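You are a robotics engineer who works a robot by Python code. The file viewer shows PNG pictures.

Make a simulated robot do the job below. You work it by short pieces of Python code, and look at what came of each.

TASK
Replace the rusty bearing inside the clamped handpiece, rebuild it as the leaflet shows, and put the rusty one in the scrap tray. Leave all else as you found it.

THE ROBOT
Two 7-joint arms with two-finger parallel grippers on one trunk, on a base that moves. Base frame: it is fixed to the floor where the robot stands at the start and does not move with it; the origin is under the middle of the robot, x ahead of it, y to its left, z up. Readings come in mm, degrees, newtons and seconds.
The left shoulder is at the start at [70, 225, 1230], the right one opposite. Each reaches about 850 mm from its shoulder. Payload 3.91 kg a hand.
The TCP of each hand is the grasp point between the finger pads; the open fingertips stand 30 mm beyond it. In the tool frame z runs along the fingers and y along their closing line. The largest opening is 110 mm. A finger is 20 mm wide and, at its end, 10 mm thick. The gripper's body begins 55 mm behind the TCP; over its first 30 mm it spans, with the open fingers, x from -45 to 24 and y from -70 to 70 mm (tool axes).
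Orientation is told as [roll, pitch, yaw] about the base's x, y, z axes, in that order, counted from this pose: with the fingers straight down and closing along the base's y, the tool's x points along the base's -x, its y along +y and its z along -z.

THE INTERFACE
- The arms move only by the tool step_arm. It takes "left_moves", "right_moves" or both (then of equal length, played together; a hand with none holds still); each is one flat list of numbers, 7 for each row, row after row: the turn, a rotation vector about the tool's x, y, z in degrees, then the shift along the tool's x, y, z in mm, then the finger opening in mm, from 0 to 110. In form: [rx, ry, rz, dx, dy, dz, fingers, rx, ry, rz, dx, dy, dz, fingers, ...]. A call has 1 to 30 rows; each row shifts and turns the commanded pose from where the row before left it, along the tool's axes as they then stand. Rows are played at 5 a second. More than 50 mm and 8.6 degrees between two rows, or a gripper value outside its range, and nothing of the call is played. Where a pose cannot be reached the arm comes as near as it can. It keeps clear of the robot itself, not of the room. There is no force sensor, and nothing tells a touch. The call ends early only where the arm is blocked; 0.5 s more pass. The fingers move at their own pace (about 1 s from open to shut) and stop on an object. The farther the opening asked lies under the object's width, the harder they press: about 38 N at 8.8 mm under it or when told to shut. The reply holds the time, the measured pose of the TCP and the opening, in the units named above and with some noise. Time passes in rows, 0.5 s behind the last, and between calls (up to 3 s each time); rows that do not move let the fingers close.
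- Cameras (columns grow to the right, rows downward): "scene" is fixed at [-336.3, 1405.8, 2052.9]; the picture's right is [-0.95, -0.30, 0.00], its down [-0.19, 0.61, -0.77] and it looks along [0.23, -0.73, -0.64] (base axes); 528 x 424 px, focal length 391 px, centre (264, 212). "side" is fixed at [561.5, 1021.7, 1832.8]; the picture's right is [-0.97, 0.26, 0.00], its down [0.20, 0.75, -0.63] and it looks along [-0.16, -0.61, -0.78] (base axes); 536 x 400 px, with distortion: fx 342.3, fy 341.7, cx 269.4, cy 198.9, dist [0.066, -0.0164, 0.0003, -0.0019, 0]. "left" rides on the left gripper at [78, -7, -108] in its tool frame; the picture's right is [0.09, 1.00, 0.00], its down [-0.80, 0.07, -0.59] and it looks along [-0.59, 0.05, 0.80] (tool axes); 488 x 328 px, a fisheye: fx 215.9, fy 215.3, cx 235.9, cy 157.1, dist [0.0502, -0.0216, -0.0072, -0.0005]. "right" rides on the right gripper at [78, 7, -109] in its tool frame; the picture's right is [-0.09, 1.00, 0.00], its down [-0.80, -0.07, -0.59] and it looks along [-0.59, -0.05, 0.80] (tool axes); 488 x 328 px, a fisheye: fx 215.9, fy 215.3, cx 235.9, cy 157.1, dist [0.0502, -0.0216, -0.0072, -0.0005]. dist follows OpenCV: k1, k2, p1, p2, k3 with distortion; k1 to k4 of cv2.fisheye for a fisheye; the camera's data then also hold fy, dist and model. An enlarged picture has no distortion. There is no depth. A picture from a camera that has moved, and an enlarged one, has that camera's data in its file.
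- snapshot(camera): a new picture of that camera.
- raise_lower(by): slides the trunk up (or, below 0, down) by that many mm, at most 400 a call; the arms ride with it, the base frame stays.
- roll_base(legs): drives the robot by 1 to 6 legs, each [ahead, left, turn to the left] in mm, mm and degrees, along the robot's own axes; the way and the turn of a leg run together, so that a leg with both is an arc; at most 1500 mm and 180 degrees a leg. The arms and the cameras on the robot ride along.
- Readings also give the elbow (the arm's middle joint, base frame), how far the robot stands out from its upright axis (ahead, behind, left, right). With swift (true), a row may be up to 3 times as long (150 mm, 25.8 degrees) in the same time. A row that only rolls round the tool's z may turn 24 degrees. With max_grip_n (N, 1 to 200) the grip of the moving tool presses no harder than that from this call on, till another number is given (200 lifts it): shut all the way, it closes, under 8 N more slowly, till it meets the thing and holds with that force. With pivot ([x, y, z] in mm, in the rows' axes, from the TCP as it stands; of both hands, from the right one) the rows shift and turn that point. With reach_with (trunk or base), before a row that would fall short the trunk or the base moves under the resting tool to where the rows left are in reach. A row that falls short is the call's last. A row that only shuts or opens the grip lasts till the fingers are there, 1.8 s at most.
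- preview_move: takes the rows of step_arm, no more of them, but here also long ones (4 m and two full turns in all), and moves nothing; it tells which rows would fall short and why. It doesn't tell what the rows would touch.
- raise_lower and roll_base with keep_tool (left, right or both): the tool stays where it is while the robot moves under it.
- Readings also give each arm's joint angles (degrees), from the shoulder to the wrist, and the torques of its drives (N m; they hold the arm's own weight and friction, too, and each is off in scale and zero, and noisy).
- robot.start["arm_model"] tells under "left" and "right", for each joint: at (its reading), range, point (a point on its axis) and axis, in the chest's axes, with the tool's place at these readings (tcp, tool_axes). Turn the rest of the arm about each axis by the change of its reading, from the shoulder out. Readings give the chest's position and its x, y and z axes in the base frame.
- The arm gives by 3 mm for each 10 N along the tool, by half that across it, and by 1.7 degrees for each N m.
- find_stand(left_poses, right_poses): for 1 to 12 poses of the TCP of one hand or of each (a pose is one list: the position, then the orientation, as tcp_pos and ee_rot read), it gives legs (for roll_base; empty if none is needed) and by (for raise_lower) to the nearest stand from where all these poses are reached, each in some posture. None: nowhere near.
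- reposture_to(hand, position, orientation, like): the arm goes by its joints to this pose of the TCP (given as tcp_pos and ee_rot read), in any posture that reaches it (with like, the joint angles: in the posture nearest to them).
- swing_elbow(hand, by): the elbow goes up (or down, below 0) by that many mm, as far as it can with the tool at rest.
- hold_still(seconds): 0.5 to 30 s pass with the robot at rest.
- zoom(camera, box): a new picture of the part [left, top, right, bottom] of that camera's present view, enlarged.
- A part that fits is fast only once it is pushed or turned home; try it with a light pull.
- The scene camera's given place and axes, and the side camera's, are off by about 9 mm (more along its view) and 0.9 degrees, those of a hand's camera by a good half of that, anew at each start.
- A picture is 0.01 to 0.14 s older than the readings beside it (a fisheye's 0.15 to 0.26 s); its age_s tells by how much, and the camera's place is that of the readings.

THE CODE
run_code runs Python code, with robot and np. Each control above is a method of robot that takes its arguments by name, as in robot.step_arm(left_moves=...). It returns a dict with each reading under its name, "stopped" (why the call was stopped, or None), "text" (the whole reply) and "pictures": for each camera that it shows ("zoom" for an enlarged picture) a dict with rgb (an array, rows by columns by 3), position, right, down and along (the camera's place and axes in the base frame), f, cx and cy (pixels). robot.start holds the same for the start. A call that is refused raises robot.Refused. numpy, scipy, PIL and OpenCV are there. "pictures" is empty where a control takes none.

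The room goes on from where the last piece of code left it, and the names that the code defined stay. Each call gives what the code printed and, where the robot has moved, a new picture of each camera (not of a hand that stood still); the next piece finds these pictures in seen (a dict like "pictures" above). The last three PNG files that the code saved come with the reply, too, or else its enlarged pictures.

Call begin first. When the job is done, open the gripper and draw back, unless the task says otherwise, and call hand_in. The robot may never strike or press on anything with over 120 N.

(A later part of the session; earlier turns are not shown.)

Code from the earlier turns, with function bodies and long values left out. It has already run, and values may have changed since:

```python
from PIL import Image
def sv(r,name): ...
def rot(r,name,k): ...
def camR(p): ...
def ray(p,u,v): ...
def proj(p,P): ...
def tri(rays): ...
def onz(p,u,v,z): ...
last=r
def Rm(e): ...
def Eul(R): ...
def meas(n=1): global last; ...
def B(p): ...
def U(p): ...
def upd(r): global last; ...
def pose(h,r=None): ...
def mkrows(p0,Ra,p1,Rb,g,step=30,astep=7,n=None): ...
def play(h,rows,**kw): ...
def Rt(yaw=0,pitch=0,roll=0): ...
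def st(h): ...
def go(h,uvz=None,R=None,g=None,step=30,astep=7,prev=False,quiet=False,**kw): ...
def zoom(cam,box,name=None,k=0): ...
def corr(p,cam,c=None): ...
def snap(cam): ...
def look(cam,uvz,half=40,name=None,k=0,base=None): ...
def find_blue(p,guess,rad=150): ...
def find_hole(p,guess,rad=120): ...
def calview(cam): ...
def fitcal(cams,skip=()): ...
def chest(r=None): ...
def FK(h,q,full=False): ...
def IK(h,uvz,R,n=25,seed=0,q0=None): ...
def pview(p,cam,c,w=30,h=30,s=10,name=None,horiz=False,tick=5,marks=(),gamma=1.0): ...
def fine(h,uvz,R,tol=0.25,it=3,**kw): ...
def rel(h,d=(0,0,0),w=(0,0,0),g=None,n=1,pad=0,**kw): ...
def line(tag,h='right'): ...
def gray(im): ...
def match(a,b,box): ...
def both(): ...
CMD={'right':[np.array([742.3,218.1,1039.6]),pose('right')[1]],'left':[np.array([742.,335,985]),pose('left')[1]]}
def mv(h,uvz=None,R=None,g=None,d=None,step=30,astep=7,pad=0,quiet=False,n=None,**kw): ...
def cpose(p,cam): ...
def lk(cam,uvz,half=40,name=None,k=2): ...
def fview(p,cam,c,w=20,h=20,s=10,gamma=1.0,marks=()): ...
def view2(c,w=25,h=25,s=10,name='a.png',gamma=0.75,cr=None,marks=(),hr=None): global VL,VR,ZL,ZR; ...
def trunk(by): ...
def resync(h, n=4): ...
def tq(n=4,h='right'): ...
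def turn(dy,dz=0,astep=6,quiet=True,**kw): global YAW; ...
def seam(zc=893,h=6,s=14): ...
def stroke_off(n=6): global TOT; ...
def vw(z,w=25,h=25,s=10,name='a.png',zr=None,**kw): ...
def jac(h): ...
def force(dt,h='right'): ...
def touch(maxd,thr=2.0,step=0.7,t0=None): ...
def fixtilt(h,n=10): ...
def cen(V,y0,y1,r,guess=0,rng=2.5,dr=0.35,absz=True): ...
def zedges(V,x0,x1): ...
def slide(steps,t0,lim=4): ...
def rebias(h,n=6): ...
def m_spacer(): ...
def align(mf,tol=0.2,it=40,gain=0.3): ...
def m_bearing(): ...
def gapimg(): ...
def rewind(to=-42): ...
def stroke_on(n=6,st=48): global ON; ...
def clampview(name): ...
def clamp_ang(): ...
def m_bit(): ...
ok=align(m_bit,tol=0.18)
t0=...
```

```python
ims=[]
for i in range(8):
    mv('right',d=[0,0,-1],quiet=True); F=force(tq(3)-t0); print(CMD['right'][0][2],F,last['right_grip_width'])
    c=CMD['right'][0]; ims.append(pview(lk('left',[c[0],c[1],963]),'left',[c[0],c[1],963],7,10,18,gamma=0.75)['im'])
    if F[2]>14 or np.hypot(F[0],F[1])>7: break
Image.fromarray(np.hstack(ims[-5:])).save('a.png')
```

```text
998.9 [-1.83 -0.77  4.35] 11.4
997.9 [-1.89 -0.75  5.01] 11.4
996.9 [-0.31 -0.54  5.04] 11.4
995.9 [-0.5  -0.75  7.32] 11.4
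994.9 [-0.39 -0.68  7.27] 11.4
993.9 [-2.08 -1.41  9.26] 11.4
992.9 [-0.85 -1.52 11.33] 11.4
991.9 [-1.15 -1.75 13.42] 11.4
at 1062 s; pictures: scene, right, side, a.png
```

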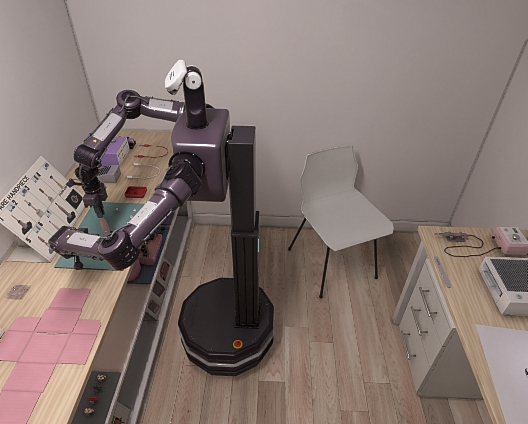

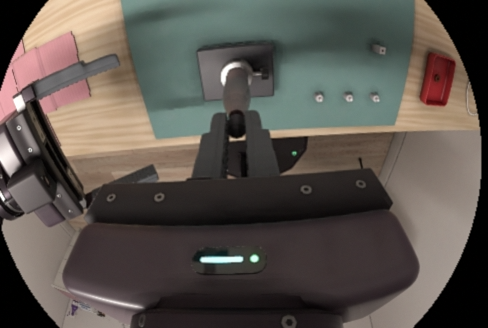

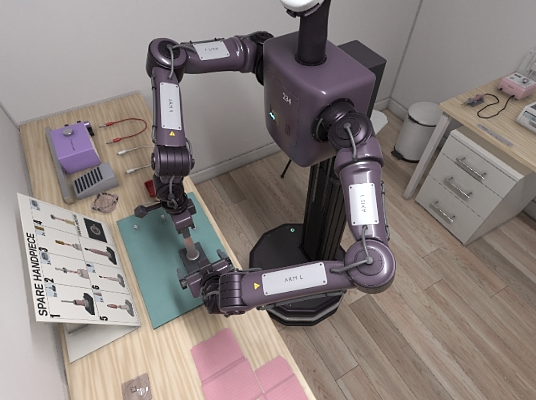

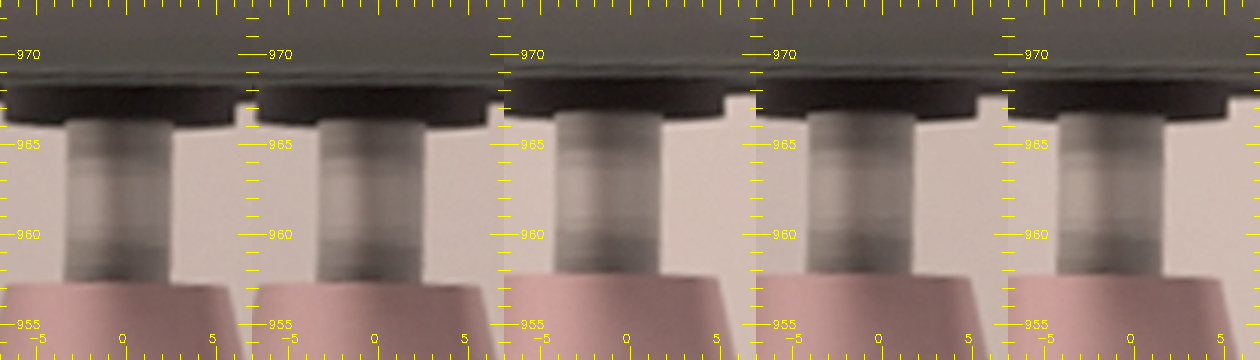

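```python
def bitimg():
    c=CMD['right'][0]; return pview(lk('left',[c[0],c[1],963]),'left',[c[0],c[1],963],8,10,18,gamma=0.75)['im']
mv('right',d=[0,0,4],n=2,quiet=True); print(force(tq(3)-t0)); ims=[]
for i in range(6):
    mv('right',d=[0,0,0.7],quiet=True); F=force(tq(3)-t0); print(CMD['right'][0][2],F)
    if F[2]<-1.5: break
ims.append(bitimg())
mv('right',d=[0,0,-5.5],n=5,quiet=True); print(force(tq(3)-t0)); ims.append(bitimg())
mv('right',d=[0,0,4],n=3,quiet=True); print(force(tq(3)-t0))
mv('right',g=32); meas()
mv('right',d=[0,0,45],step=12); meas()
ims.append(bitimg())
Image.fromarray(np.hstack(ims)).save('b.png')
view2([744,222,965],w=18,h=30,s=10)
```

```text
[-0.5  -0.87  7.17]
996.6 [ 0.15 -0.58  5.33]
997.3000000000001 [ 0.52 -0.27  3.6 ]
998.0000000000001 [ 0.53 -0.35  3.54]
998.7000000000002 [ 1.62 -0.09  2.  ]
999.4000000000002 [ 1.76 -0.28  1.96]
1000.1000000000003 [-0.57 -0.49 -0.64]
[-0.62 -1.8   9.  ]
[-0.08 -0.99  3.09]
right cmd [744.16 221.15 998.6 ] [   0.    0. -180.] read-cmd [-0.59  0.83 -0.6 ] [ 0.1  0.3 -0.2] grip 31.6 chest z 1287.4
right cmd [ 744.16  221.15 1043.6 ] [   0.    0. -180.] read-cmd [-0.01  1.09  0.7 ] [ 0.1  0.2 -0.2] grip 31.6 chest z 1288.7
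eL [-1.   -0.02  0.  ] eR [0.09 1.   0.  ]
at 1084 s; pictures: scene, right, side, b.png, a.png
```

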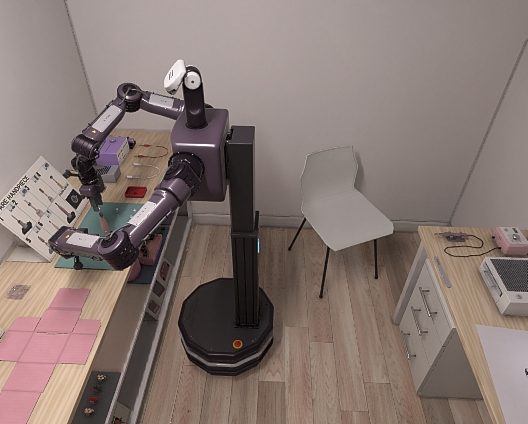

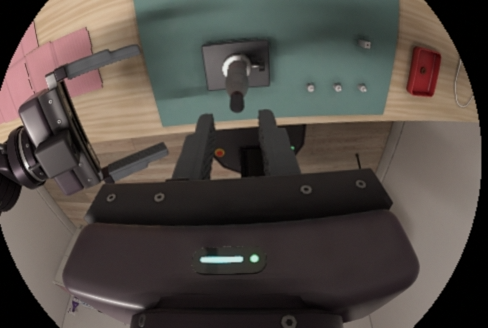

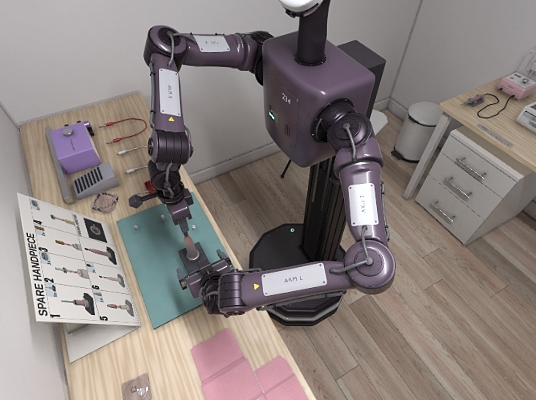

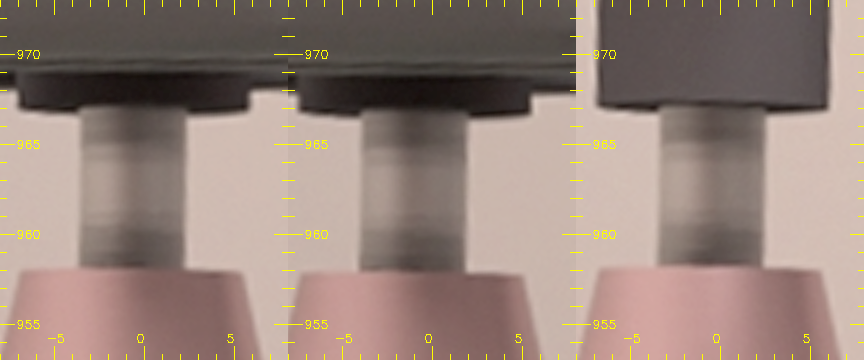

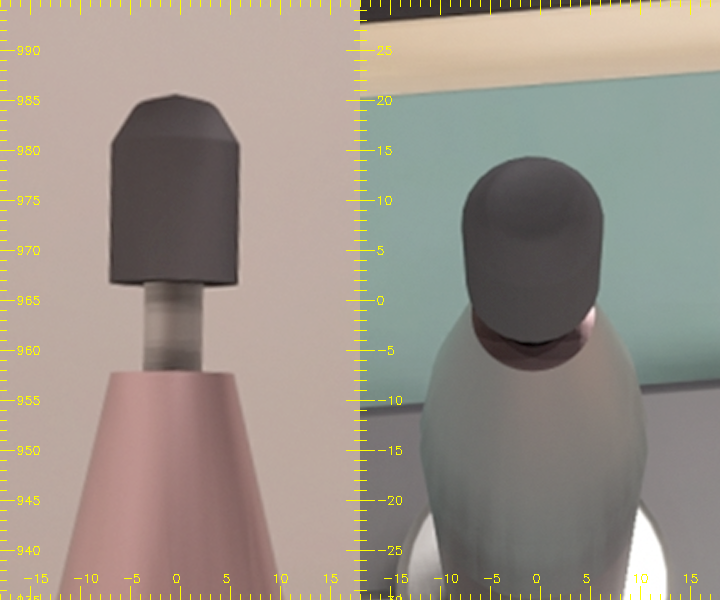

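```python
mv('right',d=[0,0,50],step=20)
mv('right',[600,20,1120],g=110)
mv('left',[700,430,1020])
meas(2)
z1=lk('left',[744,222,895],62); pview(z1,'left',[744,222,895],70,100,3.5,'a.png',tick=20,gamma=0.85)
mv('left',[620,500,1090])
meas(2)
zoom('side',[100,160,260,335],'b.png')
zoom('side',[135,165,185,205],'c.png')
st('left');st('right')
```

```text
right cmd [ 744.16  221.15 1093.6 ] [   0.    0. -180.] read-cmd [-0.3   0.76  0.3 ] [ 0.1  0.2 -0.2] grip 31.6 chest z 1287.9
right cmd [ 600.   20. 1120.] [   0.    0. -180.] read-cmd [-0.26  1.31  1.2 ] [ 0.   0.1 -0. ] grip 109.9 chest z 1288.3
left cmd [ 700.  430. 1020.] [ -0. -58. -90.] read-cmd [-1.16  1.38  1.7 ] [0.1  0.05 0.32] grip 109.8 chest z 1288.9
left cmd [ 620.  500. 1090.] [ -0. -58. -90.] read-cmd [0.01 2.52 2.4 ] [0.2  0.05 0.32] grip 109.8 chest z 1288.9
left uvz [ 618.28  503.38 1091.2 ] rpy [ -0.1 -57.8 -89.6] grip 109.8 j [67.6, 97.1, -74.2, 106.8, -66.7, 57.0, 19.3] elb [ 312.39  697.77 1301.6 ]
right uvz [ 600.13   22.03 1121.1 ] rpy [  0.   -0.1 179.9] grip 109.9 j [136.3, 42.9, -117.0, 134.7, -71.2, 27.5, -1.4] elb [ 488.86 -249.21 1447.8 ]
at 1092 s; pictures: scene, right, left, side, a.png, b.png, c.png
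```

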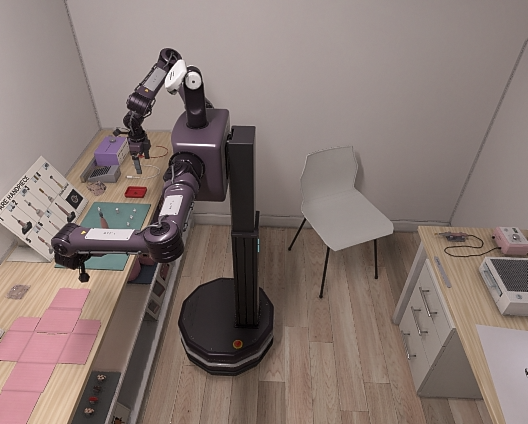

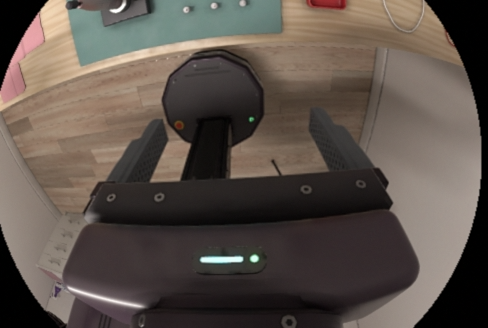

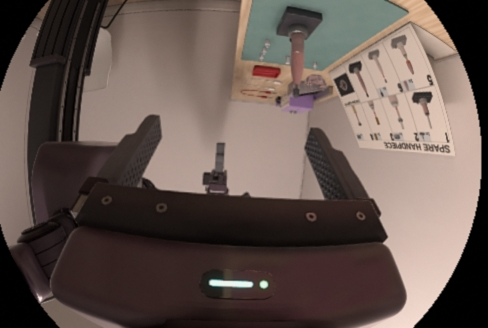

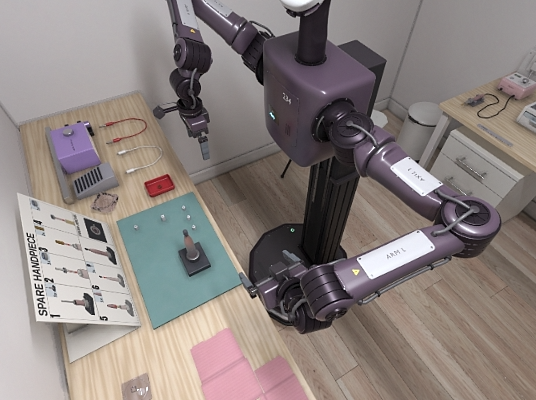

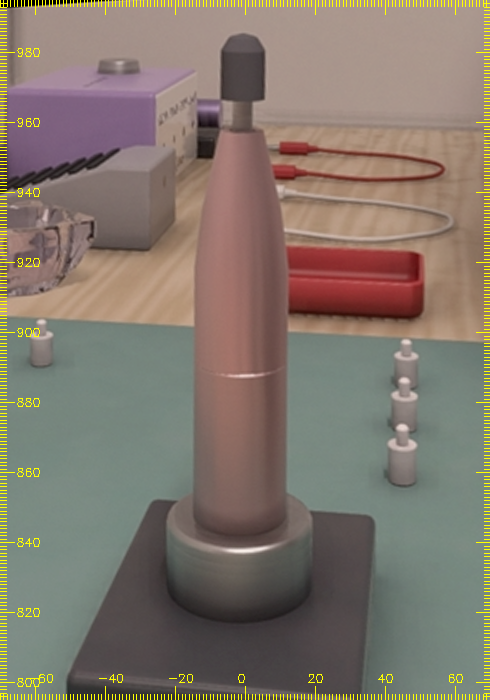

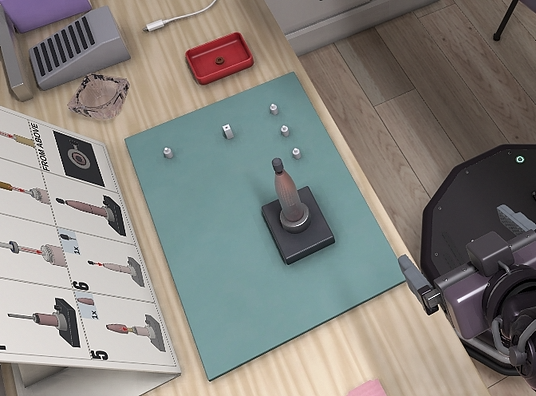

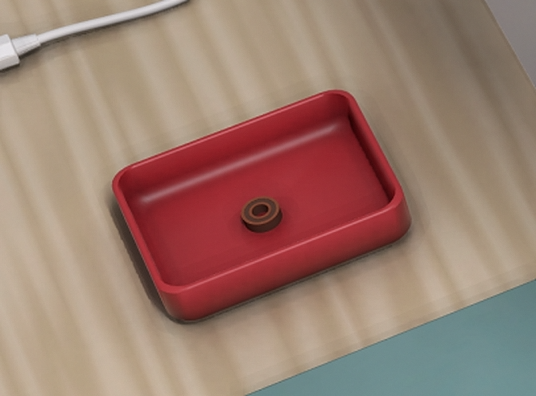

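Request:
hand_in()

```text
Handed in.
```

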